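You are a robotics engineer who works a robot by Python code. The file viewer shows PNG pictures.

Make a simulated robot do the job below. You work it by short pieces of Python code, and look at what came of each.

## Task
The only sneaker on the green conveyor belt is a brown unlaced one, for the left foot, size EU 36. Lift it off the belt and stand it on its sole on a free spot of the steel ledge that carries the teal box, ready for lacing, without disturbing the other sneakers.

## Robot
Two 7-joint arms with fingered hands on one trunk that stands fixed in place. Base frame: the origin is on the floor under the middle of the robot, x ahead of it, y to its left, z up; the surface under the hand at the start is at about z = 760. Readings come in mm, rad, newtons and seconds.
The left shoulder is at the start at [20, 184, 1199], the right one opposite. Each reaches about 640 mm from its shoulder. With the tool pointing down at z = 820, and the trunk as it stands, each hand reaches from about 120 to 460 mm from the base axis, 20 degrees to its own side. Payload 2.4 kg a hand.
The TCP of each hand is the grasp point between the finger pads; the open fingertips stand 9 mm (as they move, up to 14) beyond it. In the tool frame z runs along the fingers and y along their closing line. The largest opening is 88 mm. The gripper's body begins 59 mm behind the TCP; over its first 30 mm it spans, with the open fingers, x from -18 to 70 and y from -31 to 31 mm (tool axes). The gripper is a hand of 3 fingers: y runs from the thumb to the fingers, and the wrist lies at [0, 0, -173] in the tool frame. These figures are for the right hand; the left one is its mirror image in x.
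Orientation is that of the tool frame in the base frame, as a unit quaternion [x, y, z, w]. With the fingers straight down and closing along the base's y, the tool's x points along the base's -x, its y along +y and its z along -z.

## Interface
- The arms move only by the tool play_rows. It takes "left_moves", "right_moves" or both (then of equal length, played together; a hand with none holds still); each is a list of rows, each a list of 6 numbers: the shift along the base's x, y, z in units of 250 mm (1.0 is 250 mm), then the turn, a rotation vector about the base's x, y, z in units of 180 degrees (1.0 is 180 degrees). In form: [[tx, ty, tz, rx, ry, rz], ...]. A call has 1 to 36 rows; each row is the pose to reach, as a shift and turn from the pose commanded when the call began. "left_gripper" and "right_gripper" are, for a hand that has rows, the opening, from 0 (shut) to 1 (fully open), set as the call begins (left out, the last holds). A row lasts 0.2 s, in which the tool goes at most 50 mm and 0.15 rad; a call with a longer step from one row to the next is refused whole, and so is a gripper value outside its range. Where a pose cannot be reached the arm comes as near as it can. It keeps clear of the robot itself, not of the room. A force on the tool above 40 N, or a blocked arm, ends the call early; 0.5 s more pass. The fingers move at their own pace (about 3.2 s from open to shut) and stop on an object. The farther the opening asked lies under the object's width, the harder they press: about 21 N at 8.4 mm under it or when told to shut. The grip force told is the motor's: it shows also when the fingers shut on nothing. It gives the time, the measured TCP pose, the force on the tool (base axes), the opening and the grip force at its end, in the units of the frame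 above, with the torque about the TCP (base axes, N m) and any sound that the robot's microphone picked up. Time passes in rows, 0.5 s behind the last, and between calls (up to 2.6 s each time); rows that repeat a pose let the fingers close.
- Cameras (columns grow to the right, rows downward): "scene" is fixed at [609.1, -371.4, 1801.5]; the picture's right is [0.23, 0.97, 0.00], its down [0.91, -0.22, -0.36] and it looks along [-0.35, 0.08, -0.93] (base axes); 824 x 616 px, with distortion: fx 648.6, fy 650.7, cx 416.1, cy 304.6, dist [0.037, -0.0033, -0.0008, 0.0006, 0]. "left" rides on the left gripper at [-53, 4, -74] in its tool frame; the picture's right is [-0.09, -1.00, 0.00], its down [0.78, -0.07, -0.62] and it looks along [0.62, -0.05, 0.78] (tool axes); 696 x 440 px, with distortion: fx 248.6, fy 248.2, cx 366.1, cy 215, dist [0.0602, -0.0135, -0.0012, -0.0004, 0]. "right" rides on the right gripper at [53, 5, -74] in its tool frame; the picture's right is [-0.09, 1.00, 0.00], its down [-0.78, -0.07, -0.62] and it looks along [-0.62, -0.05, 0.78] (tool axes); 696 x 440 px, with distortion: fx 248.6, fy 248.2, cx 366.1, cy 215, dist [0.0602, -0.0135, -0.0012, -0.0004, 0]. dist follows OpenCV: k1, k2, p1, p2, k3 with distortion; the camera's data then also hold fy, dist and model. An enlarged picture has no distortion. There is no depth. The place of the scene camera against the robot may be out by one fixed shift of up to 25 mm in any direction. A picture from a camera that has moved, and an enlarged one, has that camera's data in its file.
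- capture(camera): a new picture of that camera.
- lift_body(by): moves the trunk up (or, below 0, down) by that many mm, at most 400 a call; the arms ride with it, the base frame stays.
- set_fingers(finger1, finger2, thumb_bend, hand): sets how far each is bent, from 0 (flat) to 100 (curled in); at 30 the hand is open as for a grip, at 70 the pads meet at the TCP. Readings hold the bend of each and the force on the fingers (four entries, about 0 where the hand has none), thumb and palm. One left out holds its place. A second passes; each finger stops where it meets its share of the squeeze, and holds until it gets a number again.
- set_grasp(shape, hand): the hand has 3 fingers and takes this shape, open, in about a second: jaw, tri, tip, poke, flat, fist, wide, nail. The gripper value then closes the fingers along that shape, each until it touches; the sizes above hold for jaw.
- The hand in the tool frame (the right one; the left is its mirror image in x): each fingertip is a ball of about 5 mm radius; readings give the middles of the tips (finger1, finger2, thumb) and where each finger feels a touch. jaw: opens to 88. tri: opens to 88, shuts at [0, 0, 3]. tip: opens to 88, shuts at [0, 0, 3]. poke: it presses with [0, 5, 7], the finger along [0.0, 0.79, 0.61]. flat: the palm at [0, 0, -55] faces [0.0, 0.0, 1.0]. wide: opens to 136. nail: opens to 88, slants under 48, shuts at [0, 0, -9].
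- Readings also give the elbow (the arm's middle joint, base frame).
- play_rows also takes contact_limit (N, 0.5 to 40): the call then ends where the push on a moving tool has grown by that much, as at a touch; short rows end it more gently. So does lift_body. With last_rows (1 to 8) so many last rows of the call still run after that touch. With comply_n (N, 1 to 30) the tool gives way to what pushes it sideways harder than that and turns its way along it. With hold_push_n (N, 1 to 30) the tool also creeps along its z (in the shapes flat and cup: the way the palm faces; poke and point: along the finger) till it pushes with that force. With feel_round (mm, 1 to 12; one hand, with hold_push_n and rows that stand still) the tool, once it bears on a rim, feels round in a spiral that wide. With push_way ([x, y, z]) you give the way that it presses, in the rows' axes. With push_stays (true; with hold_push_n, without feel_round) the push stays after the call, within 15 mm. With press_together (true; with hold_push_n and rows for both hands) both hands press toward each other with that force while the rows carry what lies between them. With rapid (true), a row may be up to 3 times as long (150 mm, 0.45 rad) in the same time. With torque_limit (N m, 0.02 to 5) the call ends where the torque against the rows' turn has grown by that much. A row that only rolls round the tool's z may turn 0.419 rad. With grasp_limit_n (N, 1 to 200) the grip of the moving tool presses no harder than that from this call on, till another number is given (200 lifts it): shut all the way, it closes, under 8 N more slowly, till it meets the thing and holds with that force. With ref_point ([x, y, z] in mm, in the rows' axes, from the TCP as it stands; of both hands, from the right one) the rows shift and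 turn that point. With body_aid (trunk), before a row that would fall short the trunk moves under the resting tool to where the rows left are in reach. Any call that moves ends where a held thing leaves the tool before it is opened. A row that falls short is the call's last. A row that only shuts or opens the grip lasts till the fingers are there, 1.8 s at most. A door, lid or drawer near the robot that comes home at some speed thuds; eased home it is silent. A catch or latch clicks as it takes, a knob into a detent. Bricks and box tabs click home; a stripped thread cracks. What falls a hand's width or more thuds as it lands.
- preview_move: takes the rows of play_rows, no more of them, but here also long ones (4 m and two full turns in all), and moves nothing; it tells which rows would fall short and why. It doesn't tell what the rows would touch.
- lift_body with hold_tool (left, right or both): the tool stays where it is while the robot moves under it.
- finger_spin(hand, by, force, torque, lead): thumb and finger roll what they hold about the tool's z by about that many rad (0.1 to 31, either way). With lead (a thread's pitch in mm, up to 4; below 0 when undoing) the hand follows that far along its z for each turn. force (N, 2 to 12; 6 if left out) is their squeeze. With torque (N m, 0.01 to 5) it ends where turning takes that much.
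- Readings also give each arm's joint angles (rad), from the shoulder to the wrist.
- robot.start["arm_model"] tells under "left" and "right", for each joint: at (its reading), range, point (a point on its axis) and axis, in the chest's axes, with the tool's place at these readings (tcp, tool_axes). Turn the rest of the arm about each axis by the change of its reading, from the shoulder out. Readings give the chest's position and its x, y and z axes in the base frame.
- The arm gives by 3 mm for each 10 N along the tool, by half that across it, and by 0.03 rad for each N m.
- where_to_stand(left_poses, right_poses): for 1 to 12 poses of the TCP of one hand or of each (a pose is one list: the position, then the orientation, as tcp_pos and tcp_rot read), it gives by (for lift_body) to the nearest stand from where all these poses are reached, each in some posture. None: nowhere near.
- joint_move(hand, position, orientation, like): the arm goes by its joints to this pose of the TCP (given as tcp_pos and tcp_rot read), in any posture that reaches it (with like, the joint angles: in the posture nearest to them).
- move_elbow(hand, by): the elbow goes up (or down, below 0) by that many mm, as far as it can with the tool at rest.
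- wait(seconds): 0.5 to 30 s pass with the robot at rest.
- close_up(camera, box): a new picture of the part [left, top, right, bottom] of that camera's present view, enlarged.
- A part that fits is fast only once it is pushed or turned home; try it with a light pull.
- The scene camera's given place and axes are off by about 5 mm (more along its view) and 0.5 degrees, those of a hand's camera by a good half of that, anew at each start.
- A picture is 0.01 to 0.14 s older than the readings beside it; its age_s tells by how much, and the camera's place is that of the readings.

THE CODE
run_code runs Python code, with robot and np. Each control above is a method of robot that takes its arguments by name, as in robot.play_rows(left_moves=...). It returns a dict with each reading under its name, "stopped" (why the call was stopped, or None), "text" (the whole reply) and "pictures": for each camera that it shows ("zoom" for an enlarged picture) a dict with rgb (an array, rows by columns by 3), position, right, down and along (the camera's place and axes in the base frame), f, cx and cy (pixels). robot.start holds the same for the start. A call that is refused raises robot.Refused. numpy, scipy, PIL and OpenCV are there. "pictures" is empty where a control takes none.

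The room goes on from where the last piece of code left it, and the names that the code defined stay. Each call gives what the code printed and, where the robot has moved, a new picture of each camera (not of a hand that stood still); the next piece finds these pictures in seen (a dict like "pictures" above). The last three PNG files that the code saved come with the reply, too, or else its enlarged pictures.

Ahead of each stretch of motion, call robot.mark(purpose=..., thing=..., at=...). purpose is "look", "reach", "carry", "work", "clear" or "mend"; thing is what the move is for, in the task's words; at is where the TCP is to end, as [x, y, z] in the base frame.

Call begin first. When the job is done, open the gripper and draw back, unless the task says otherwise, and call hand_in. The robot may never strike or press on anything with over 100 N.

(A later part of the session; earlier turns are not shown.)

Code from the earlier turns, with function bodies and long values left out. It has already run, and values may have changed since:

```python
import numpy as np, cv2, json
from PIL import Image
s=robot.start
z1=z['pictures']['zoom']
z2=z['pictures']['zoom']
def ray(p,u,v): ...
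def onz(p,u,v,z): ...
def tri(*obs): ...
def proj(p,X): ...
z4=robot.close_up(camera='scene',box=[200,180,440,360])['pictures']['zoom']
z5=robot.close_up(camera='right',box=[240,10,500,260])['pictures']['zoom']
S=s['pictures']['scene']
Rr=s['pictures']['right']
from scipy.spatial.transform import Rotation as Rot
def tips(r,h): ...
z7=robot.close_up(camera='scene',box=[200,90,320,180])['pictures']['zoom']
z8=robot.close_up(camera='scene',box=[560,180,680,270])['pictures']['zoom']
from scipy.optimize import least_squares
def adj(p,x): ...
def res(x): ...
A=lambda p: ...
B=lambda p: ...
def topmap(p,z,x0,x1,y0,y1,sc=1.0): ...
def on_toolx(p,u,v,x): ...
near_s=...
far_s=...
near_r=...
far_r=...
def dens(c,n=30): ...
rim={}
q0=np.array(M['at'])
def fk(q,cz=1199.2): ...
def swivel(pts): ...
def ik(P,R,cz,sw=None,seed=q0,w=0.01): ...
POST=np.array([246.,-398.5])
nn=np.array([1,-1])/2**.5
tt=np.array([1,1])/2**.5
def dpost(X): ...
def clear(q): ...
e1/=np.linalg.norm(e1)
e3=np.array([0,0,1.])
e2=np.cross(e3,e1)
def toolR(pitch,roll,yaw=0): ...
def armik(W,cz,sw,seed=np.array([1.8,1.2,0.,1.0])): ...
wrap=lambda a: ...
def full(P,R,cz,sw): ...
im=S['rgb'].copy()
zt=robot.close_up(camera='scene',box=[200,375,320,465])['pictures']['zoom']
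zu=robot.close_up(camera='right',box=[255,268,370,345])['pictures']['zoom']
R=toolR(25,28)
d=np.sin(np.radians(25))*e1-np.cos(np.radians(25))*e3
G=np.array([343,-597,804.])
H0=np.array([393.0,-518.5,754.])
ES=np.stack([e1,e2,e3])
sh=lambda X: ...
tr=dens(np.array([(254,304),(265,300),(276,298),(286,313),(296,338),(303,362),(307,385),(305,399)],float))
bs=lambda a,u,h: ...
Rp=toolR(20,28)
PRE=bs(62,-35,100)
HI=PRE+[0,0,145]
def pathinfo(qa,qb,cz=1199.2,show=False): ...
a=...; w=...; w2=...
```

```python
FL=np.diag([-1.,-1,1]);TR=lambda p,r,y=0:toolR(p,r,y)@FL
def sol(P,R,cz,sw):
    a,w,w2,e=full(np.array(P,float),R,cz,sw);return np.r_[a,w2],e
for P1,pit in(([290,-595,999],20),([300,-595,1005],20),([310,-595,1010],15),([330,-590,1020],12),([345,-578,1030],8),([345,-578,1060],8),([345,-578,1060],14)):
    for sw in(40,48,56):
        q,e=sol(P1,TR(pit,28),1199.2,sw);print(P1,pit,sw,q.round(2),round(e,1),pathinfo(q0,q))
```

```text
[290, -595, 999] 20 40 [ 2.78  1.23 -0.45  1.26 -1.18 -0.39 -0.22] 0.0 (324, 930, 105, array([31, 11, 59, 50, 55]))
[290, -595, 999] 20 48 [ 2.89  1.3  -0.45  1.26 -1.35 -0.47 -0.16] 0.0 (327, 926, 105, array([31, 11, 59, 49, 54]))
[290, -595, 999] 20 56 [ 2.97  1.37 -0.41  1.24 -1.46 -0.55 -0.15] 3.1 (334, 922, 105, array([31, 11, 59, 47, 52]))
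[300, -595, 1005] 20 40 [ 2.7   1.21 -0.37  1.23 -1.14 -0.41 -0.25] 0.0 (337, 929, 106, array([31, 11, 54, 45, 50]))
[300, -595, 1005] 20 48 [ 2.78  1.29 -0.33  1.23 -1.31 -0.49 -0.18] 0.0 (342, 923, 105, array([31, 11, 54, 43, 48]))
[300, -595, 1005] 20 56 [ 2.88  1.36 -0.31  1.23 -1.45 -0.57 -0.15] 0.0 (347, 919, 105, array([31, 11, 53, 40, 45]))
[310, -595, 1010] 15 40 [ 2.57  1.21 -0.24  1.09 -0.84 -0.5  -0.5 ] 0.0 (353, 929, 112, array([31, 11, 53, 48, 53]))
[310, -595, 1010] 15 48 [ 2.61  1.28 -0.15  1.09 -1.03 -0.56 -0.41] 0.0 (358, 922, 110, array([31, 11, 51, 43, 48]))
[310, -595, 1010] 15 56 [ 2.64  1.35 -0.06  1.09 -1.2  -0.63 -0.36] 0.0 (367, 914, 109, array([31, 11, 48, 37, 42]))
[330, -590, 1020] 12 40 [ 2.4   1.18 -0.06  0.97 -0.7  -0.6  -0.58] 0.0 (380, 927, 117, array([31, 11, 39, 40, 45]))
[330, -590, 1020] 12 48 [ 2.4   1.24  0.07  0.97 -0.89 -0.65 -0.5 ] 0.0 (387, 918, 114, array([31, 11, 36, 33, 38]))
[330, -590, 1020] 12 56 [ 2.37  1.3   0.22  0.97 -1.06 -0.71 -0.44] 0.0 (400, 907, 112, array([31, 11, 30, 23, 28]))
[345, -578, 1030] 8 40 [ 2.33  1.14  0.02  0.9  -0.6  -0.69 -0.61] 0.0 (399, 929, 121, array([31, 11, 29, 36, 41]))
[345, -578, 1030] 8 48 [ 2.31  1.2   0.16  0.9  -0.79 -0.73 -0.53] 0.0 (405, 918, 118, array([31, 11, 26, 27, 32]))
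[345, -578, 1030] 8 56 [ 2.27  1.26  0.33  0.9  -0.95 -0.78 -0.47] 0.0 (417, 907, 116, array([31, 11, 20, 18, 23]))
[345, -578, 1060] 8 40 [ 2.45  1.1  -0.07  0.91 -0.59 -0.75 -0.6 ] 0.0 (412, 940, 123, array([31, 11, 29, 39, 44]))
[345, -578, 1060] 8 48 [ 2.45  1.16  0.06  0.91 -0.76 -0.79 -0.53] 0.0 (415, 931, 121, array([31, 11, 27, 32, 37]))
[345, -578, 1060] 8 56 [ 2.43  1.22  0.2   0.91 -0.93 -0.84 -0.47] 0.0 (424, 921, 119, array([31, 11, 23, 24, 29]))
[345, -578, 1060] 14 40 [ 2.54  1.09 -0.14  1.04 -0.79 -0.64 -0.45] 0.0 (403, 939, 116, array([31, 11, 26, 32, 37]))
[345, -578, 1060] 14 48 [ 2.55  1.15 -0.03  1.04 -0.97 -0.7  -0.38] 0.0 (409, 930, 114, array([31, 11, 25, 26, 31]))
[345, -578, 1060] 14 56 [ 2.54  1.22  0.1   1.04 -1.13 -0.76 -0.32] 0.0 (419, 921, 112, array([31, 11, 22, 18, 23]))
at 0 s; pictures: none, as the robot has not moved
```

```python
P1=np.array([305,-595,1015.]);R1=TR(17,28);q1,e=sol(P1,R1,1199.2,45);print(q1,e,pathinfo(q0,q1,show=True))
def rep(r):
    global last
    last=r;q=np.array(r['right_joint angles']);cz=r['chest position'][2];p,R,pts,_=fk(q,cz)
    print('stopped',r['stopped'],'t',r['time'],'tcp',r['right_tcp_pos'],'shoe frame',sh(r['right_tcp_pos']).round(1),'\n q',q,'cz',cz,'sw',round(swivel(pts)),'elbow',r['right_elbow'],clear(q),'\n F',r['right_wrist_force'],'M',r['right_moment'],'w',r['right_grip_width'],r['right_finger_force'],r['right_finger forces'],r['right_fingertips'],'left',r['left_tcp_pos'])
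robot.mark(purpose='reach',thing='brown unlaced sneaker on the belt',at=bs(80,-35,45).round().tolist())
r=robot.joint_move(hand='right',position=P1.tolist(),orientation=Rot.from_matrix(R1).as_quat().tolist(),like=q1.tolist())
rep(r);print(r['text'])
```

```text
[  26. -466.  972.] [ 0. -0. -1.] [ 155. -360. 1293.] [  26. -466. 1145.] {'up': 31, 'el': 11, 'fore': 59, 'wr': 150, 'hand': 155}
[  54. -490.  953.] [ 0.05 -0.08 -1.  ] [ 145. -368. 1292.] [  45. -476. 1125.] {'up': 37, 'el': 17, 'fore': 61, 'wr': 137, 'hand': 140}
[  87. -511.  938.] [ 0.11 -0.16 -0.98] [ 135. -376. 1290.] [  68. -484. 1108.] {'up': 44, 'el': 24, 'fore': 62, 'wr': 120, 'hand': 124}
[ 122. -531.  930.] [ 0.17 -0.23 -0.96] [ 125. -382. 1287.] [  93. -491. 1096.] {'up': 52, 'el': 32, 'fore': 62, 'wr': 103, 'hand': 108}
[ 158. -547.  929.] [ 0.23 -0.29 -0.93] [ 116. -388. 1284.] [ 119. -497. 1090.] {'up': 60, 'el': 40, 'fore': 62, 'wr': 86, 'hand': 91}
[ 192. -562.  934.] [ 0.27 -0.35 -0.9 ] [ 108. -394. 1280.] [ 146. -502. 1089.] {'up': 68, 'el': 48, 'fore': 62, 'wr': 71, 'hand': 76}
[ 224. -574.  944.] [ 0.3  -0.39 -0.87] [ 100. -398. 1275.] [ 171. -507. 1094.] {'up': 76, 'el': 56, 'fore': 62, 'wr': 57, 'hand': 62}
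[ 250. -583.  958.] [ 0.33 -0.41 -0.85] [  92. -403. 1270.] [ 194. -512. 1105.] {'up': 83, 'el': 63, 'fore': 59, 'wr': 48, 'hand': 53}
[ 273. -590.  975.] [ 0.35 -0.41 -0.84] [  85. -407. 1265.] [ 212. -519. 1121.] {'up': 91, 'el': 71, 'fore': 55, 'wr': 46, 'hand': 51}
[ 291. -594.  994.] [ 0.38 -0.38 -0.84] [  78. -410. 1259.] [ 225. -527. 1140.] {'up': 98, 'el': 78, 'fore': 56, 'wr': 50, 'hand': 55}
[ 305. -595. 1015.] [ 0.42 -0.34 -0.84] [  72. -413. 1253.] [ 233. -537. 1161.] {'up': 104, 'el': 84, 'fore': 61, 'wr': 59, 'hand': 64}
[ 2.714  1.243 -0.294  1.161 -1.06  -0.516 -0.36 ] 8.551026841335395e-12 (349, 929, 109, array([31, 11, 55, 46, 51]))
stopped None t 1.9 tcp [305.8, -594.9, 1015.4] shoe frame [ 90.3 -72.8 261.4] 
 q [ 2.71   1.234 -0.295  1.159 -1.045 -0.515 -0.36 ] cz 1198.5 sw 45 elbow [71.7, -414.5, 1254.4] {'up': 103, 'el': 83, 'fore': 60, 'wr': 59, 'hand': 64} 
 F [-0.4, -0.5, -0.4] M [0.03, -0.01, 0.0] w 87.9 0.1 [0.1, 0.0, 0.0, 0.1, 0.0, 0.0] [[8.1, 48.5, 3.9], [-8.5, 49.4, 3.9], [0.2, -49.7, 3.1]] left [275.9, -17.5, 949.2]
time: 1.9
left_tcp_pos: [275.9, -17.5, 949.2]
left_tcp_rot: [0.0, 1.0, 0.0, 0.0]
left_wrist_force: [0.3, 0.0, -0.1]
left_moment: [-0.02, -0.02, 0.0]
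left_grip_width: 87.7
left_finger_force: 0.2
left_shape: jaw
left_bend: [30.0, 30.0, 30.0]
left_finger forces: [0.0, 0.0, 0.0, 0.1, 0.1, 0.1]
left_fingertips: [[-7.5, 48.5, 2.7], [8.4, 48.9, 2.2], [0.3, -49.5, 2.2]]
left_joint angles: [1.784, 0.045, 1.031, 1.758, 1.707, 1.019, 0.044]
left_elbow: [256.2, 172.7, 1236.8]
right_tcp_pos: [305.8, -594.9, 1015.4]
right_tcp_rot: [0.714, 0.642, 0.045, 0.275]
right_wrist_force: [-0.4, -0.5, -0.4]
right_moment: [0.03, -0.01, 0.0]
right_grip_width: 87.9
right_finger_force: 0.1
right_shape: jaw
right_bend: [30.0, 30.0, 30.0]
right_finger forces: [0.1, 0.0, 0.0, 0.1, 0.0, 0.0]
right_fingertips: [[8.1, 48.5, 3.9], [-8.5, 49.4, 3.9], [0.2, -49.7, 3.1]]
right_joint angles: [2.71, 1.234, -0.295, 1.159, -1.045, -0.515, -0.36]
right_elbow: [71.7, -414.5, 1254.4]
trunk travel left (down, up): [-412.0, 418.0]
chest position: [0.9, -0.7, 1198.5]
chest axes: [[1.0, 0.0, -0.0002], [0.0, 1.0, 0.0002], [0.0002, -0.0002, 1.0]]
at 2 s; pictures: scene, right
```

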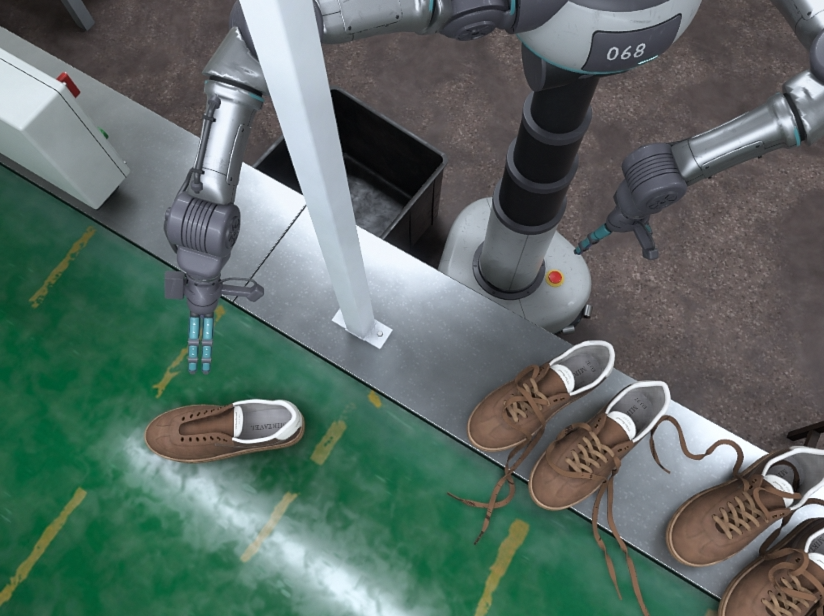

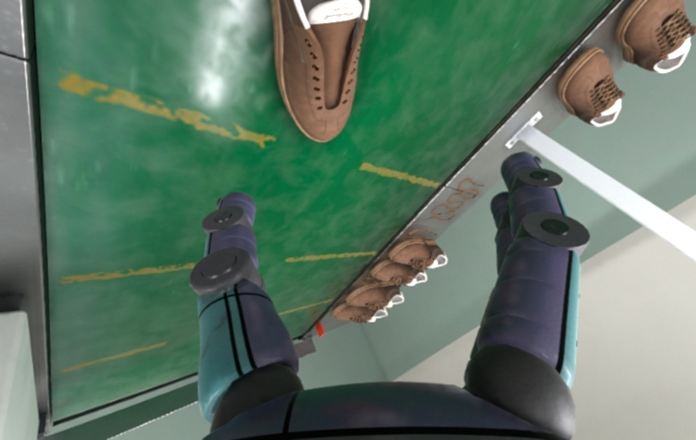

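```python
R_hi=seen['right'];S_hi=seen['scene'];r_hi=r
r=robot.lift_body(by=-145,hold_tool='left');rep(r);print(r['left_elbow'])
```

```text
stopped None t 4.7 tcp [306.1, -595.0, 870.2] shoe frame [ 90.3 -72.4 116.2] 
 q [ 2.707  1.244 -0.288  1.161 -1.068 -0.515 -0.351] cz 1055.6 sw 45 elbow [70.1, -413.1, 1108.8] {'up': 104, 'el': 84, 'fore': 61, 'wr': 58, 'hand': 63} 
 F [0.8, 0.5, 0.5] M [-0.01, 0.0, 0.0] w 87.9 0.0 [0.0, 0.0, 0.1, 0.0, 0.0, 0.0] [[8.1, 48.5, 3.9], [-8.5, 49.4, 3.9], [0.2, -49.7, 3.1]] left [275.4, -19.1, 950.0]
[230.8, 194.3, 1169.2]
at 5 s; pictures: scene, right
```

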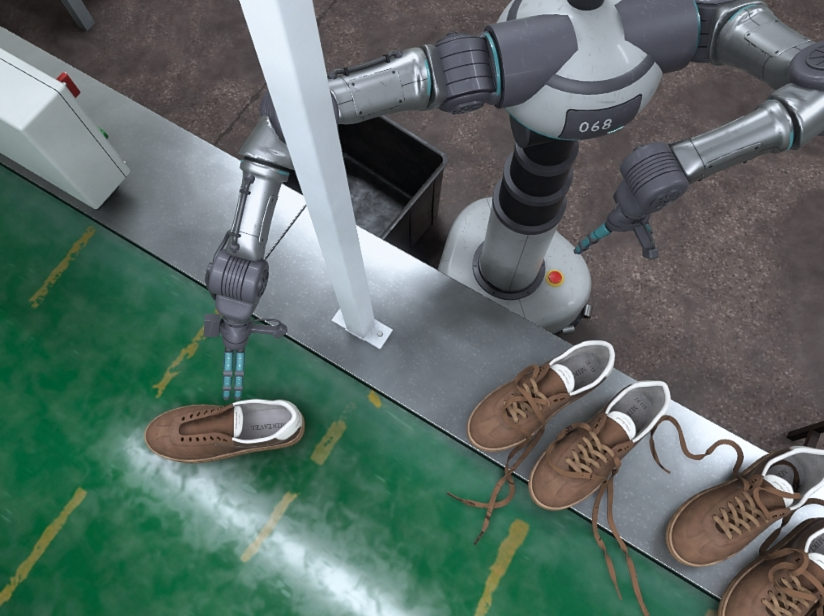

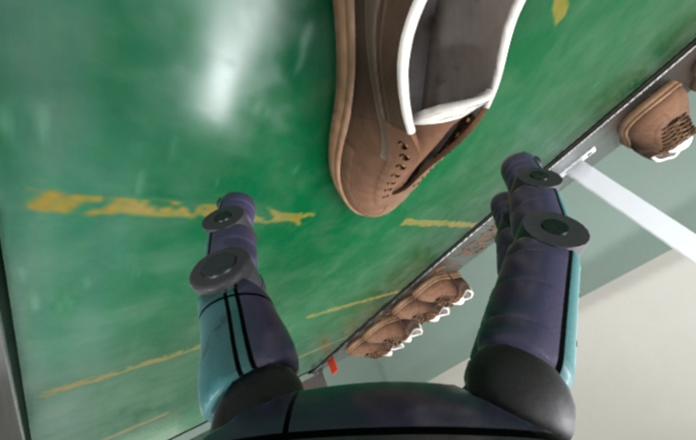

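```python
R_lo=seen['right'];r_lo=r
tongue=np.array([[351.8,-608.5,832.6],[352.5,-601.9,831.5],[357.8,-598.3,836.2],[365.6,-596.1,841.5],[374,-596,844.5]])
def over(p,sets,name):
    im=np.ascontiguousarray(p['rgb'].copy())
    for X,c in sets:
        for u in proj(p,X):
            if np.all(abs(u)<5000):cv2.circle(im,tuple(u.round().astype(int).tolist()),3,c,-1)
    Image.fromarray(im).save(name)
sets=lambda r:[(rim['near'],(255,0,0)),(rim['far'],(0,0,255)),(tongue,(255,0,255)),(tips(r,'right'),(255,255,0))]
y1=robot.close_up(camera='right',box=[270,0,600,220])['pictures']['zoom'];over(y1,sets(r),'o1.png')
y2=robot.close_up(camera='scene',box=[170,320,330,460])['pictures']['zoom'];over(A(y2),sets(r),'o2.png')
```

```text
at 5 s; pictures: o1.png, o2.png
```

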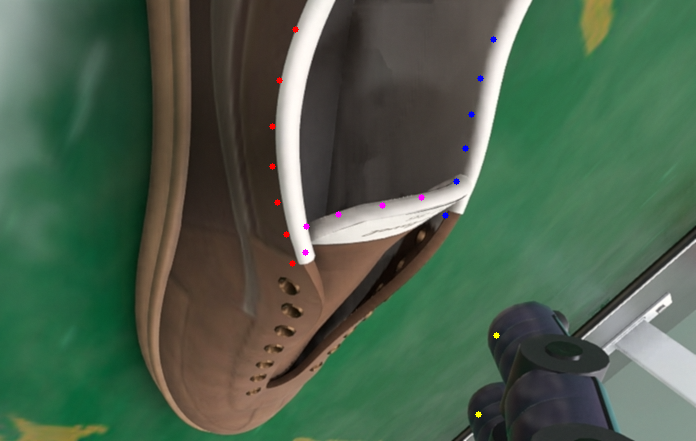

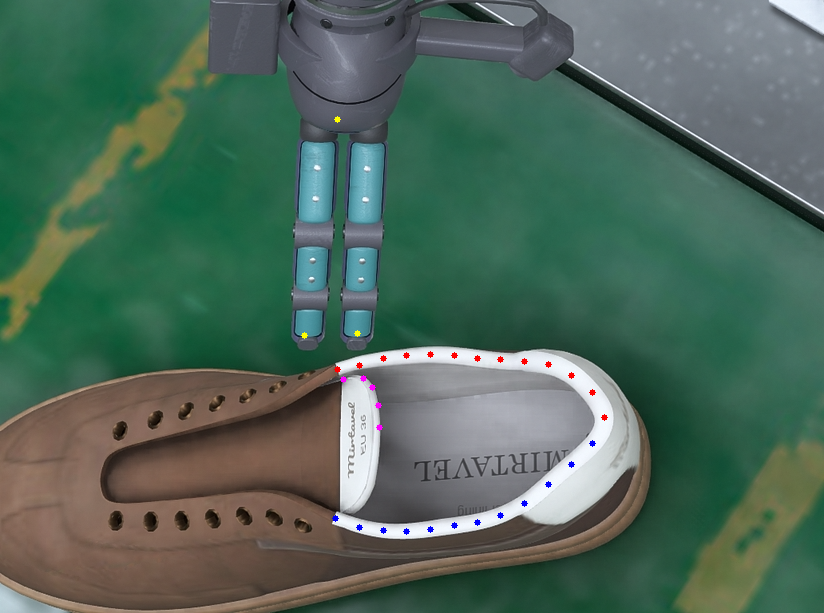

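```python
y3=robot.close_up(camera='right',box=[170,130,610,310])['pictures']['zoom'];over(y3,[(tips(r,'right'),(255,255,0))],'o1.png');print(y3['rgb'].shape)
c=cv2.resize(R_hi['rgb'][0:150,250:400],None,fx=5,fy=5,interpolation=cv2.INTER_CUBIC);Image.fromarray(c).save('o2.png')
```

```text
(441, 696, 3)
at 5 s; pictures: o1.png, o2.png
```

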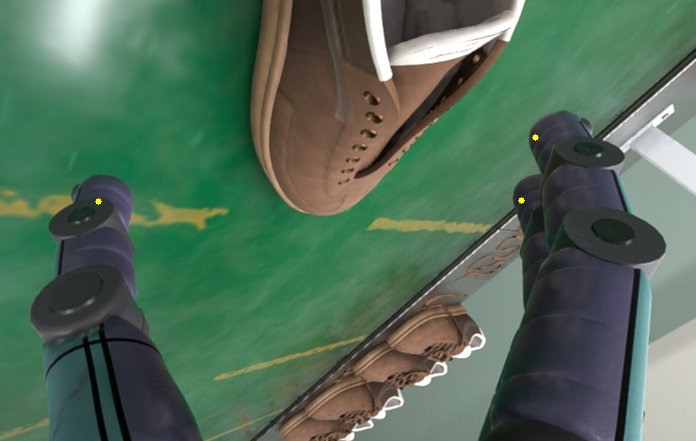

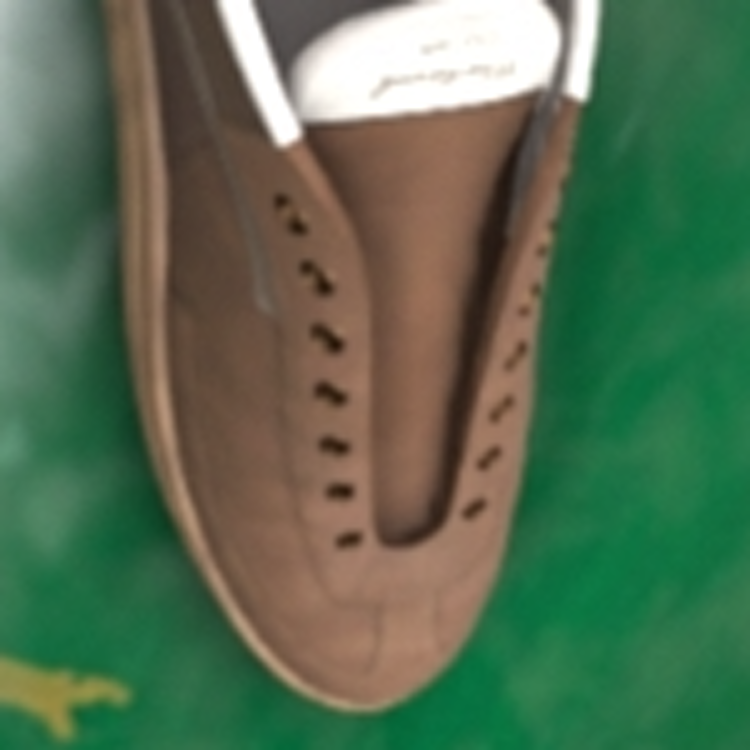

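```python
def adjh(p,x):
    C=np.stack([p['right'],p['down'],p['along']],1);q=dict(p)
    q['position']=np.array(p['position'])+C@x[:3];C2=C@Rot.from_rotvec(np.radians(x[3:6])).as_matrix()
    q['right'],q['down'],q['along']=C2.T;return q
hi=lambda u,v:(R_hi,250+(u+.5)/5-.5,(v+.5)/5-.5)
feat={'seam':([(z4,116,414)],[(z5,178,319)]),'pa':([(z4,451,477)],[(z5,389,383)]),'pc':([(z4,659,509)],[(z5,499,411)]),
'cn':([(zt,228,200)],[(zu,243,299),(y1,307,262),hi(289,143)]),'cf':([(zt,223,432)],[(zu,262,385),(y1,457,211),hi(574,98)]),
'ef':([(zt,175,443)],[(zu,229,359),(y1,420,235)]),'en':([(zt,181,209)],[(zu,206,280),(y1,289,286),hi(291,214)]),
'e7n':([(z1,236,254)],[(y1,254,392),hi(349,540)]),'e7f':([(z1,234,330)],[hi(475,510)])}
def ttip(r,h,v):return np.array(r[h+'_tcp_pos'])+Rot.from_quat(r[h+'_tcp_rot']).apply(v)
kS=[((z7,285,495),ttip(s,'right',[0,-51,3])),((z8,130,487),ttip(s,'left',[0,-51,3])),((y2,308,330),ttip(r_lo,'right',[-8,50,3])),((y2,358,330),ttip(r_lo,'right',[8,50,3]))]
kH=[((y3,105,203),ttip(r_lo,'right',[0,-51,3])),((y3,558,139),ttip(r_lo,'right',[8,50.5,3])),((y3,537,198),ttip(r_lo,'right',[-8,50.5,3]))]
def perp(p,u,v,X):
    o,d=ray(p,u,v);return (X-o)-d*((X-o)@d)
def tri0(obs):
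    Am=np.zeros((3,3));b=np.zeros(3)
    for p,u,v in obs:
        o,d=ray(p,u,v);Mm=np.eye(3)-np.outer(d,d);Am+=Mm;b+=Mm@o
    return np.linalg.solve(Am,b)
def obsf(f,x):return [(adj(p,x[:6]),u,v) for p,u,v in f[0]]+[(adjh(p,x[6:]),u,v) for p,u,v in f[1]]
def res(x):
    o=[]
    for f in feat.values():
        ob=obsf(f,x);X=tri0(ob)
        for a in ob:o+=list(perp(*a,X)/0.7)
    for (p,u,v),X in kS:o+=list(perp(adj(p,x[:6]),u,v,X)/1.2)
    for (p,u,v),X in kH:o+=list(perp(adjh(p,x[6:]),u,v,X)/1.0)
    return np.r_[o,x[:3]/14,x[3:6]/0.4,x[6:9]/2.5,x[9:]/0.3]
o=least_squares(res,np.zeros(12));XS2=o.x;print(XS2,abs(o.fun).max())
A=lambda p:adj(p,XS2[:6]);B=lambda p:adjh(p,XS2[6:])
F3={k:tri0(obsf(f,XS2)) for k,f in feat.items()}
for k,X in F3.items():print(k,X.round(1),sh(X).round(1))
for nm,cs,cr in(('near',near_s,near_r),('far',far_s,far_r)):
    rim[nm]=np.array([min((tri((A(z1),*a),(B(z2),*b)) for b in dens(cr)),key=lambda t:t[1][0])[0] for a in cs]);print(sh(rim[nm]).round(1))
tongue=np.array([min((tri((A(zt),*a),(B(zu),*b)) for b in tr),key=lambda t:t[1][0])[0] for a in[(250,210),(268,213),(282,228),(291,255),(294,290)]]);print(sh(tongue))
print('belt',tri((A(z1),712,403),(B(z2),521,241)),'post',np.mean([onz(A(z4),u,v,764) for u,v in[(500,508),(598,483)]],0))
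over(B(y1),sets(r),'o1.png')
print('thumb',on_toolx(B(Rr),219,268,8),on_toolx(B(Rr),224,218,7),'f1',on_toolx(B(Rr),551,231,15.5),on_toolx(B(Rr),536,177,14.5))
```

```text
[  8.119 -18.712  -1.398  -0.091   0.05   -0.162  -3.259  -0.065   0.56
  -0.278   0.534   0.237] 1.7799235767877846
seam [ 151.8 -601.6  760.4] [ 123.3 -223.3    6.4]
pa [ 226.2 -444.3  765.4] [ -44.4 -177.1   11.4]
pc [ 267.  -348.3  766.3] [-146.  -153.4   12.3]
cn [ 348.6 -610.4  833.9] [ 98.2 -27.9  79.9]
cf [ 399.  -618.   833.7] [97.  23.  79.7]
ef [ 397.4 -630.   825.9] [109.   23.5  71.9]
en [ 347.1 -621.8  828.6] [109.6 -27.5  74.6]
e7n [ 345.7 -692.1  809.7] [179.2 -16.8  55.7]
e7f [ 376.2 -697.   809.2] [178.8  14.1  55.2]
[[ 98.1 -27.9  79.4]
 [ 91.1 -29.3  76.8]
 [ 83.7 -31.8  74.6]
 [ 76.1 -33.   72.5]
 [ 68.4 -33.2  70.9]
 [ 60.5 -32.5  70. ]
 [ 52.2 -30.7  70.6]
 [ 43.3 -29.   73.6]
 [ 34.4 -27.1  77.8]
 [ 25.5 -24.4  82. ]
 [ 16.9 -19.6  84.6]
 [  9.2 -12.3  87.8]
 [  4.8  -3.3  89.5]]
[[96.9 23.2 79.9]
 [89.3 25.9 77.1]
 [81.8 27.2 74.7]
 [74.7 27.7 72. ]
 [66.9 27.1 70.8]
 [59.  26.4 70.7]
 [50.8 26.  72. ]
 [42.2 24.6 74.7]
 [33.7 21.7 77.8]
 [25.2 16.5 81.1]
 [16.9 10.9 84. ]
 [ 9.   4.9 88.1]]
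[[ 93.167 -25.453  78.8  ]
 [ 89.38  -24.693  78.2  ]
 [ 84.789 -19.912  83.4  ]
 [ 81.28  -12.606  88.9  ]
 [ 80.067  -4.494  90.8  ]]
belt (array([ 441.6, -519.7,  756.1]), [0.2, 0.2]) post [ 246.532 -399.186  764.   ]
thumb [  8.    -38.145 -32.953] [  7.    -46.603 -12.131] f1 [ 15.5    34.017 -35.475] [ 14.5    42.577 -14.144]
at 5 s; pictures: o1.png
```

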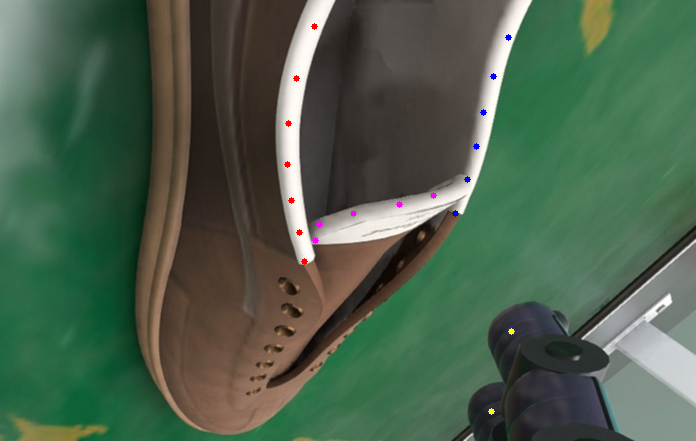

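```python
from scipy.spatial.transform import Slerp
from scipy.interpolate import PchipInterpolator
cmdP=P1+[0,0,-145];cmdR=R1.copy()
def mkrows(wps,n,ease=True):
    Ps=np.array([cmdP]+[w[0] for w in wps],float);Rs=Rot.from_matrix([cmdR]+[w[1] for w in wps])
    seg=np.linalg.norm(np.diff(Ps,axis=0),axis=1)+100*np.array([(Rs[i+1]*Rs[i].inv()).magnitude() for i in range(len(wps))])+1e-6
    u=np.r_[0,np.cumsum(seg)]/seg.sum();u[-1]=1;k=np.arange(1,n+1)/n
    if ease:k=0.5*k+0.5*(0.5-0.5*np.cos(np.pi*k))
    k=np.clip(k,0,1);P=PchipInterpolator(u,Ps)(k);Rr_=Slerp(u,Rs)(k)
    rows=[list((P[i]-cmdP)/250)+list((Rr_[i]*Rs[0].inv()).as_rotvec()/np.pi) for i in range(n)]
    return [[float(v) for v in r_] for r_ in rows],P,Rr_
def go(wps,n,**kw):
    global cmdP,cmdR
    rows,P,Rr_=mkrows(wps,n)
    r=robot.play_rows(right_moves=rows,**kw)
    if r['stopped']: cmdP=np.array(r['right_tcp_pos']);cmdR=Rot.from_quat(r['right_tcp_rot']).as_matrix();print(r['text'])
    else: cmdP=P[-1];cmdR=Rr_[-1].as_matrix()
    rep(r);print({k:v for k,v in r.items() if k not in s});return r
wps=[(bs(66,-42,108),TR(17,28)),(bs(57,-32,90),TR(18,28))]
pv=robot.preview_move(right_moves=mkrows(wps+[(bs(79,-33,45),TR(28,28))],10)[0]);print(pv['text'])
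r=go(wps,6,right_gripper=0.45)
```

```text
every row is in reach
right fingertips at the last pose, as now bent (base frame): [[394.0, -582.0, 812.0], [392.0, -596.0, 820.0], [303.0, -595.0, 776.0]]
stopped None t 6.5 tcp [352.7, -569.0, 844.2] shoe frame [ 56.7 -31.   90.2] 
 q [ 2.215  1.103  0.028  1.082 -0.99  -0.415 -0.222] cz 1055.5 sw 34 elbow [122.2, -398.1, 1099.6] {'up': 52, 'el': 32, 'fore': 13, 'wr': 37, 'hand': 42} 
 F [0.2, -0.3, 0.5] M [-0.02, 0.01, 0.02] w 39.7 0.1 [0.0, 0.0, 0.0, 0.0, 0.1, 0.0] [[8.4, 24.9, 3.9], [-8.2, 25.4, 3.1], [0.2, -26.2, 3.1]] left [275.4, -19.1, 949.5]
{"right joints allow a turn about the tool's z of": [4.538, -2.967]}
at 6 s; pictures: scene, right
```

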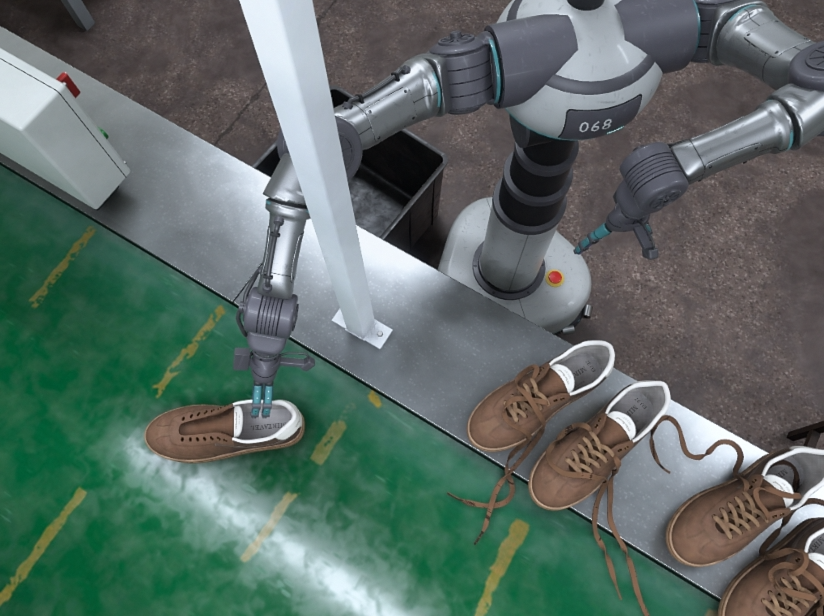

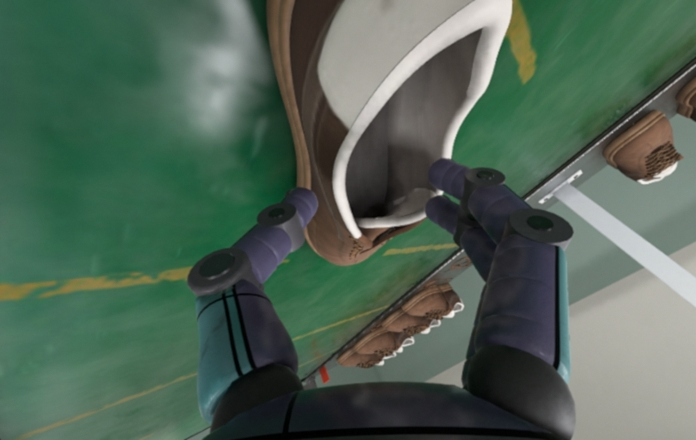

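```python
r_pre=r;R_pre=seen['right']
print('f1',on_toolx(B(Rr),539,223,15.5),on_toolx(B(Rr),484,176,14.5),'thumb',on_toolx(B(Rr),217,267,8),on_toolx(B(Rr),277,214,7))
def jac(q,cz):
    p,R,pts,ax=fk(q,cz);return np.vstack([np.cross(ax,p-pts).T/1000,ax.T]),p,R
def simik(q,cz,P,Rr_,W=np.ones(7)):
    q=np.array(q,float);out=[]
    for i in range(len(P)):
        for it in range(25):
            J,p,R=jac(q,cz);e=np.r_[(P[i]-p)/1000,(Rr_[i]*Rot.from_matrix(R).inv()).as_rotvec()]
            q=q+0.25*W*(np.linalg.pinv(J*W)@e)
        out.append(q.copy())
    return out
sv=(cmdP.copy(),cmdR.copy());cmdP=P1+[0,0,-145];cmdR=R1.copy()
_,P,Rr_=mkrows(wps,12);qq=simik(r_lo['right_joint angles'],1055.5,P,Rr_)[-1];print('pred',qq,swivel(fk(qq)[2]),'real',r['right_joint angles'])
cmdP,cmdR=sv
wd=[(bs(64,-32.5,66),TR(22,28)),(bs(79,-33,45),TR(28,28))]
_,P,Rr_=mkrows(wd,8)
for q in simik(r['right_joint angles'],1055.5,P,Rr_):print(q.round(2),round(swivel(fk(q)[2])),clear(q))
for sw in(50,60,70):
    q,e=sol(cmdP,cmdR,1055.5,sw);print(sw,q.round(2),fk(q,1055.5)[2][3].round(),clear(q));q=simik(q,1055.5,P,Rr_)[-1];print('  ->',q.round(2),round(swivel(fk(q)[2])),clear(q))
```

```text
f1 [ 15.5    33.134 -32.955] [ 14.5    30.4   -11.475] thumb [  8.    -38.784 -32.595] [  7.    -30.418 -12.   ]
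pred [ 2.221  1.111  0.023  1.09  -1.003 -0.409 -0.22 ] 34.62423480411502 real [2.215, 1.103, 0.028, 1.082, -0.99, -0.415, -0.222]
[ 2.19  1.1   0.02  1.09 -1.   -0.38 -0.21] 33 {'up': 51, 'el': 31, 'fore': 13, 'wr': 35, 'hand': 40}
[ 2.16  1.09  0.01  1.08 -1.   -0.35 -0.19] 31 {'up': 48, 'el': 28, 'fore': 12, 'wr': 34, 'hand': 39}
[ 2.11  1.07  0.01  1.07 -1.01 -0.31 -0.17] 28 {'up': 43, 'el': 23, 'fore': 9, 'wr': 34, 'hand': 39}
[ 2.06  1.05  0.01  1.06 -1.01 -0.28 -0.14] 25 {'up': 38, 'el': 18, 'fore': 7, 'wr': 33, 'hand': 38}
[ 2.    1.03 -0.01  1.04 -1.01 -0.23 -0.1 ] 21 {'up': 32, 'el': 12, 'fore': 3, 'wr': 33, 'hand': 38}
[ 1.95  1.   -0.02  1.02 -1.01 -0.2  -0.07] 18 {'up': 28, 'el': 8, 'fore': 0, 'wr': 33, 'hand': 38}
[ 1.91  0.99 -0.03  1.   -1.01 -0.17 -0.05] 15 {'up': 24, 'el': 4, 'fore': -2, 'wr': 33, 'hand': 38}
[ 1.88  0.98 -0.04  0.98 -1.01 -0.16 -0.03] 13 {'up': 22, 'el': 2, 'fore': -3, 'wr': 34, 'hand': 39}
50 [ 2.16  1.24  0.31  1.09 -1.34 -0.54 -0.1 ] [ 105. -408. 1082.] {'up': 71, 'el': 51, 'fore': 22, 'wr': 36, 'hand': 41}
  -> [ 1.86  1.1   0.23  0.98 -1.45 -0.28  0.17] 29 {'up': 39, 'el': 19, 'fore': 9, 'wr': 34, 'hand': 39}
60 [ 2.03  1.32  0.59  1.09 -1.51 -0.63 -0.07] [  96. -412. 1069.] {'up': 81, 'el': 61, 'fore': 25, 'wr': 36, 'hand': 41}
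  -> [ 1.77  1.19  0.5   0.98 -1.65 -0.39  0.18] 41 {'up': 52, 'el': 32, 'fore': 16, 'wr': 34, 'hand': 39}
70 [ 1.74  1.38  1.02  1.09 -1.65 -0.73 -0.07] [  89. -415. 1054.] {'up': 88, 'el': 68, 'fore': 27, 'wr': 36, 'hand': 41}
  -> [ 1.56  1.28  0.92  0.98 -1.82 -0.5   0.14] 55 {'up': 66, 'el': 46, 'fore': 20, 'wr': 34, 'hand': 39}
at 6 s; pictures: none, as the robot has not moved
```

```python
def handpts(k=0):
    f=dens(np.array([(22,-60),(33.5-11*k,-33),(29.5-16*k,-11.5),(25-18*k,3.5),(25-18*k,3.6)]),6);t=dens(np.array([(-22,-60),(-38+14*k,-33),(-31+17*k,-12),(-26+18*k,3),(-26+18*k,3.1)]),6)
    g=lambda x,c:np.c_[np.full(len(c),x),c]
    body=np.array([(x,y,-57) for x in(-18,-9,0,9,18) for y in(-25,-12,0,12,25)],float)
    cam=np.array([(x,y,z) for x in(40,55,70) for y in(-8,5,18) for z in(-66,-80)],float)
    return dict(f1=(g(8,f),7),f2=(g(-8,f),7),th=(g(0,t),7),palm=(body,2),cam=(cam,0))
nearD=dens(rim['near'],5);tD=dens(tongue,5)
tsurf=np.concatenate([tD+e1*k-e3*k*0.45 for k in range(0,30,3)])
wall=np.concatenate([np.c_[nearD[:,:2],np.minimum(nearD[:,2],z)]-e2*(1.5 if z<815 else 0) for z in range(756,846,4)])
def hc(P,R,k=0):
    o={}
    for nm,(pts,rad) in handpts(k).items():
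        X=P+pts@R.T;o[nm]=(round(np.linalg.norm(X[:,None]-wall,axis=2).min()-rad-2.7,1),round(np.linalg.norm(X[:,None]-tsurf,axis=2).min()-rad-1,1))
    return {k:(float(a),float(b)) for k,(a,b) in o.items()}
wd=[(bs(64,-32,66),TR(22,28)),(bs(78,-33,46),TR(28,28))]
_,P,Rr_=mkrows(wd,8)
for i in range(8):print(sh(P[i]).round(),hc(P[i],Rr_[i].as_matrix()))
for k in(.5,1):print(hc(P[-1],Rr_[-1].as_matrix(),k))
print(sh(P[-1]+Rr_[-1].apply([[8,7.5,3],[-8,7.5,3],[0,-8,3]])))
```

```text
[ 58. -32.  86.] {'f1': (16.7, 24.9), 'f2': (25.8, 10.7), 'th': (11.0, 31.9), 'palm': (51.3, 67.1), 'cam': (57.6, 100.2)}
[ 59. -32.  79.] {'f1': (14.3, 24.0), 'f2': (21.9, 8.5), 'th': (10.7, 32.3), 'palm': (45.3, 62.2), 'cam': (51.7, 96.5)}
[ 62. -32.  72.] {'f1': (12.5, 24.1), 'f2': (18.0, 8.2), 'th': (9.1, 33.6), 'palm': (38.4, 56.0), 'cam': (45.1, 92.3)}
[ 64. -32.  65.] {'f1': (10.9, 24.5), 'f2': (15.7, 8.5), 'th': (9.2, 35.9), 'palm': (31.0, 49.7), 'cam': (38.6, 88.3)}
[ 68. -32.  58.] {'f1': (8.9, 24.5), 'f2': (14.1, 8.6), 'th': (9.5, 38.8), 'palm': (23.9, 44.0), 'cam': (32.9, 84.7)}
[ 72. -32.  53.] {'f1': (7.0, 24.2), 'f2': (12.6, 8.2), 'th': (10.0, 41.5), 'palm': (18.4, 39.2), 'cam': (29.0, 81.5)}
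[ 75. -33.  49.] {'f1': (5.5, 23.7), 'f2': (11.0, 7.7), 'th': (10.8, 43.4), 'palm': (14.9, 35.6), 'cam': (26.5, 79.1)}
[ 78. -33.  46.] {'f1': (3.9, 23.2), 'f2': (9.7, 7.2), 'th': (11.5, 44.5), 'palm': (12.8, 33.3), 'cam': (25.2, 77.4)}
{'f1': (-0.7, 23.6), 'f2': (2.8, 7.7), 'th': (3.4, 38.1), 'palm': (12.8, 33.3), 'cam': (25.2, 77.4)}
{'f1': (-6.2, 24.5), 'f2': (-3.7, 9.2), 'th': (-4.5, 32.2), 'palm': (12.8, 33.3), 'cam': (25.2, 77.4)}
[[ 70.527 -24.969  43.014]
 [ 84.654 -24.969  50.526]
 [ 81.007 -38.655  40.345]]
at 6 s; pictures: none, as the robot has not moved
```

```python
r=robot.move_elbow(hand='right',by=-55);rep(r)
wd=[(bs(65,-32,68),TR(22,27)),(bs(79,-33,48),TR(27,26))]
_,P,Rr_=mkrows(wd,8)
for i,q in enumerate(simik(r['right_joint angles'],r['chest position'][2],P,Rr_)):print(round(swivel(fk(q)[2])),clear(q),hc(P[i],Rr_[i].as_matrix()))
```

```text
stopped None t 8.2 tcp [351.2, -568.4, 844.6] shoe frame [ 56.3 -32.6  90.6] 
 q [ 1.639  1.389  1.173  1.089 -1.693 -0.766 -0.072] cz 1052.8 sw 73 elbow [88.0, -416.7, 1049.3] {'up': 88, 'el': 68, 'fore': 26, 'wr': 36, 'hand': 41} 
 F [0.2, 0.2, 0.5] M [0.01, -0.01, -0.02] w 39.7 0.0 [0.0, 0.0, 0.0, 0.1, 0.1, 0.0] [[8.4, 24.9, 3.9], [-8.2, 25.4, 3.1], [0.2, -26.2, 3.1]] left [273.7, -18.6, 949.4]
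72 {'up': 89, 'el': 69, 'fore': 26, 'wr': 36, 'hand': 41} {'f1': (17.1, 24.6), 'f2': (26.1, 10.6), 'th': (11.1, 31.7), 'palm': (51.7, 67.4), 'cam': (57.8, 100.2)}
71 {'up': 86, 'el': 66, 'fore': 25, 'wr': 35, 'hand': 40} {'f1': (14.9, 23.3), 'f2': (22.5, 7.9), 'th': (10.9, 31.7), 'palm': (46.1, 62.7), 'cam': (52.3, 96.5)}
69 {'up': 83, 'el': 63, 'fore': 24, 'wr': 35, 'hand': 40} {'f1': (13.3, 22.8), 'f2': (18.8, 6.8), 'th': (9.4, 32.5), 'palm': (39.7, 56.8), 'cam': (45.8, 92.1)}
67 {'up': 79, 'el': 59, 'fore': 23, 'wr': 35, 'hand': 40} {'f1': (12.0, 22.7), 'f2': (16.1, 6.8), 'th': (9.4, 34.3), 'palm': (32.6, 50.4), 'cam': (39.1, 87.6)}
65 {'up': 75, 'el': 55, 'fore': 22, 'wr': 36, 'hand': 41} {'f1': (10.8, 22.4), 'f2': (14.6, 6.4), 'th': (9.9, 36.9), 'palm': (25.8, 44.3), 'cam': (32.9, 83.4)}
63 {'up': 72, 'el': 52, 'fore': 21, 'wr': 36, 'hand': 41} {'f1': (9.2, 21.8), 'f2': (13.3, 5.8), 'th': (10.4, 39.5), 'palm': (20.2, 39.0), 'cam': (28.3, 79.8)}
62 {'up': 69, 'el': 49, 'fore': 21, 'wr': 37, 'hand': 42} {'f1': (8.0, 21.2), 'f2': (12.1, 5.3), 'th': (11.3, 41.5), 'palm': (16.5, 35.0), 'cam': (25.1, 76.9)}
61 {'up': 67, 'el': 47, 'fore': 21, 'wr': 37, 'hand': 42} {'f1': (7.1, 20.7), 'f2': (11.0, 4.7), 'th': (12.1, 42.7), 'palm': (14.1, 32.3), 'cam': (23.2, 75.0)}
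at 8 s; pictures: scene
```

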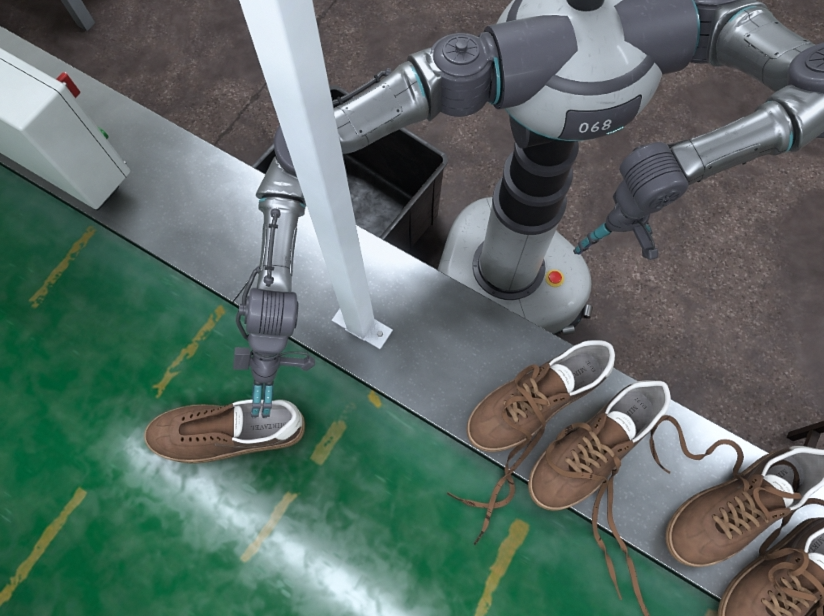

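```python
r=go(wd,8,contact_limit=4)
g1=robot.close_up(camera='scene',box=[130,330,340,487])['pictures']['zoom'];over(A(g1),sets(r),'o1.png')
```

```text
stopped None t 10.7 tcp [346.8, -590.7, 801.8] shoe frame [ 79.1 -33.1  47.8] 
 q [ 1.499  1.281  1.061  0.96  -1.796 -0.592  0.058] cz 1052.7 sw 60 elbow [112.3, -407.1, 1035.0] {'up': 66, 'el': 46, 'fore': 20, 'wr': 37, 'hand': 42} 
 F [0.0, 0.0, 0.6] M [0.0, 0.01, -0.02] w 39.7 0.0 [0.0, 0.0, 0.0, 0.0, 0.0, 0.0] [[8.4, 24.9, 3.9], [-8.2, 25.4, 3.1], [0.2, -26.2, 3.1]] left [273.9, -18.5, 949.5]
{"right joints allow a turn about the tool's z of": [2.967, -2.967]}
at 11 s; pictures: scene, right, o1.png
```

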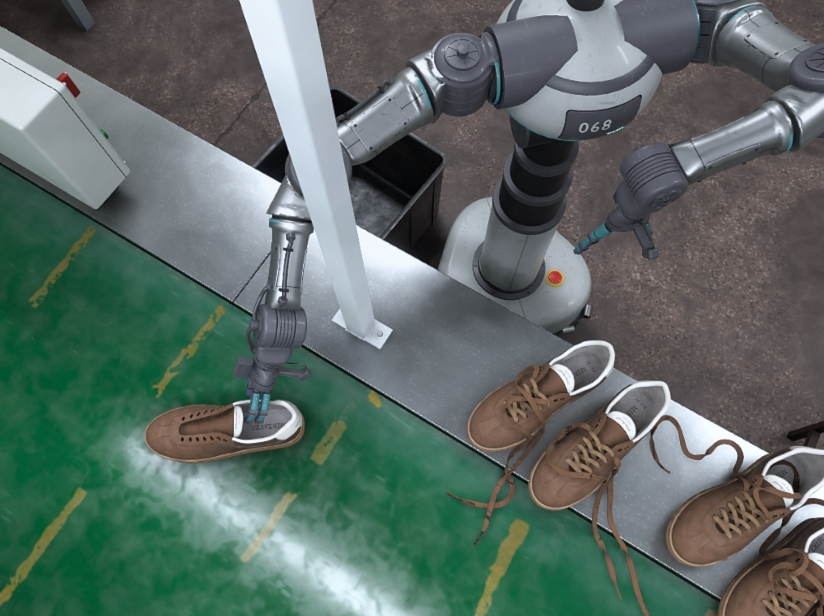

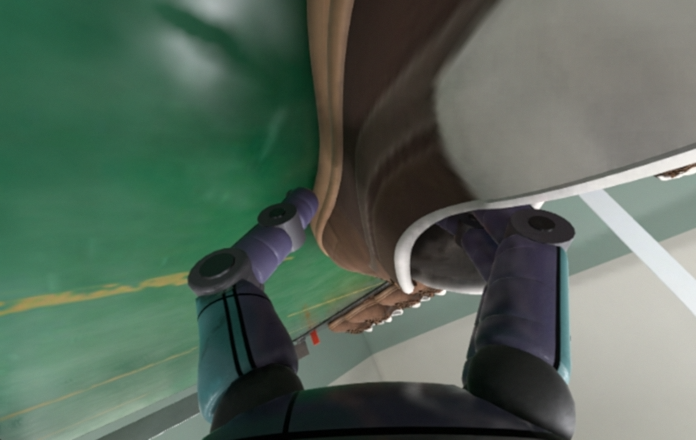

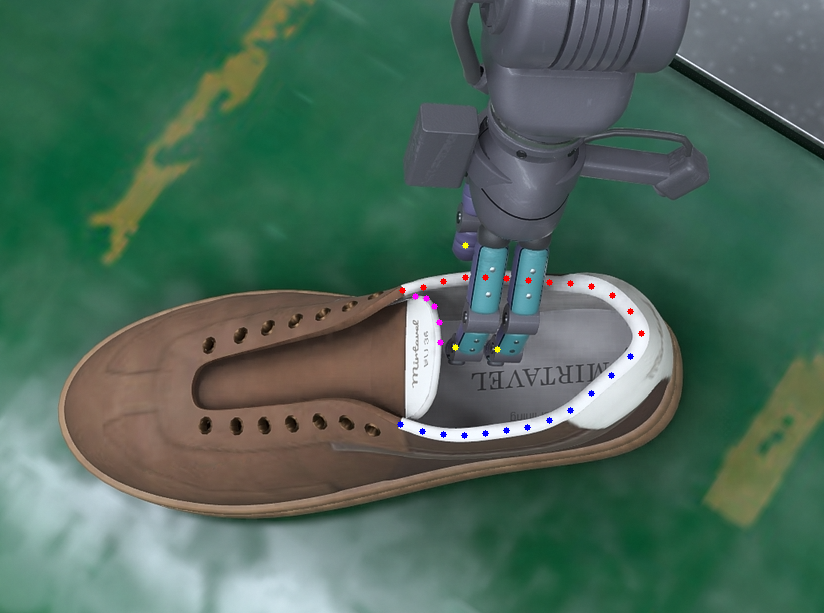

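```python
r_g=r;R_g=seen['right']
r=robot.play_rows(right_moves=[[0]*6],right_gripper=0);rep(r);print(r['text'][-900:])
g2=robot.close_up(camera='scene',box=[130,330,340,487])['pictures']['zoom'];over(A(g2),sets(r),'o1.png')
```

```text
stopped None t 13.3 tcp [346.6, -590.9, 801.4] shoe frame [ 79.3 -33.3  47.4] 
 q [ 1.497  1.279  1.061  0.958 -1.794 -0.593  0.056] cz 1052.7 sw 60 elbow [111.1, -406.1, 1033.2] {'up': 66, 'el': 46, 'fore': 20, 'wr': 37, 'hand': 42} 
 F [0.0, -0.7, -0.4] M [0.04, 0.07, -0.05] w 2.7 14.3 [5.3, 5.8, 0.0, 0.0, 11.3, 0.1] [[7.5, 2.8, 3.8], [-7.8, 4.2, 2.9], [0.3, -6.6, 2.1]] left [273.9, -18.7, 949.5]
: [2.068, 0.157, 1.323, 1.768, 2.035, 1.337, -0.079]
left_elbow: [236.8, 195.3, 1161.0]
right_tcp_pos: [346.6, -590.9, 801.4]
right_tcp_rot: [0.692, 0.65, -0.033, 0.313]
right_wrist_force: [0.0, -0.7, -0.4]
right_mean force: [-0.34, 0.1, -0.09]
right_moment: [0.04, 0.07, -0.05]
right_grip_width: 2.7
right_finger_force: 14.3
right_shape: jaw
right_bend: [71.0, 71.0, 67.0]
right_finger forces: [5.3, 5.8, 0.0, 0.0, 11.3, 0.1]
right_fingertips: [[7.5, 2.8, 3.8], [-7.8, 4.2, 2.9], [0.3, -6.6, 2.1]]
right_touch: [[8.3, 0.7, 1.7], [-8.8, 2.2, 0.7], [-0.9, -4.6, 3.6]]
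right_joint angles: [1.497, 1.279, 1.061, 0.958, -1.794, -0.593, 0.056]
right_elbow: [111.1, -406.1, 1033.2]
right joints allow a turn about the tool's z of: [2.967, -2.967]
trunk travel left (down, up): [-267.0, 563.0]
chest position: [1.2, -0.4, 1052.7]
chest axes: [[1.0, 0.0, -0.0003], [0.0, 1.0, 0.0004], [0.0003, -0.0004, 1.0]]
at 13 s; pictures: scene, right, o1.png
```

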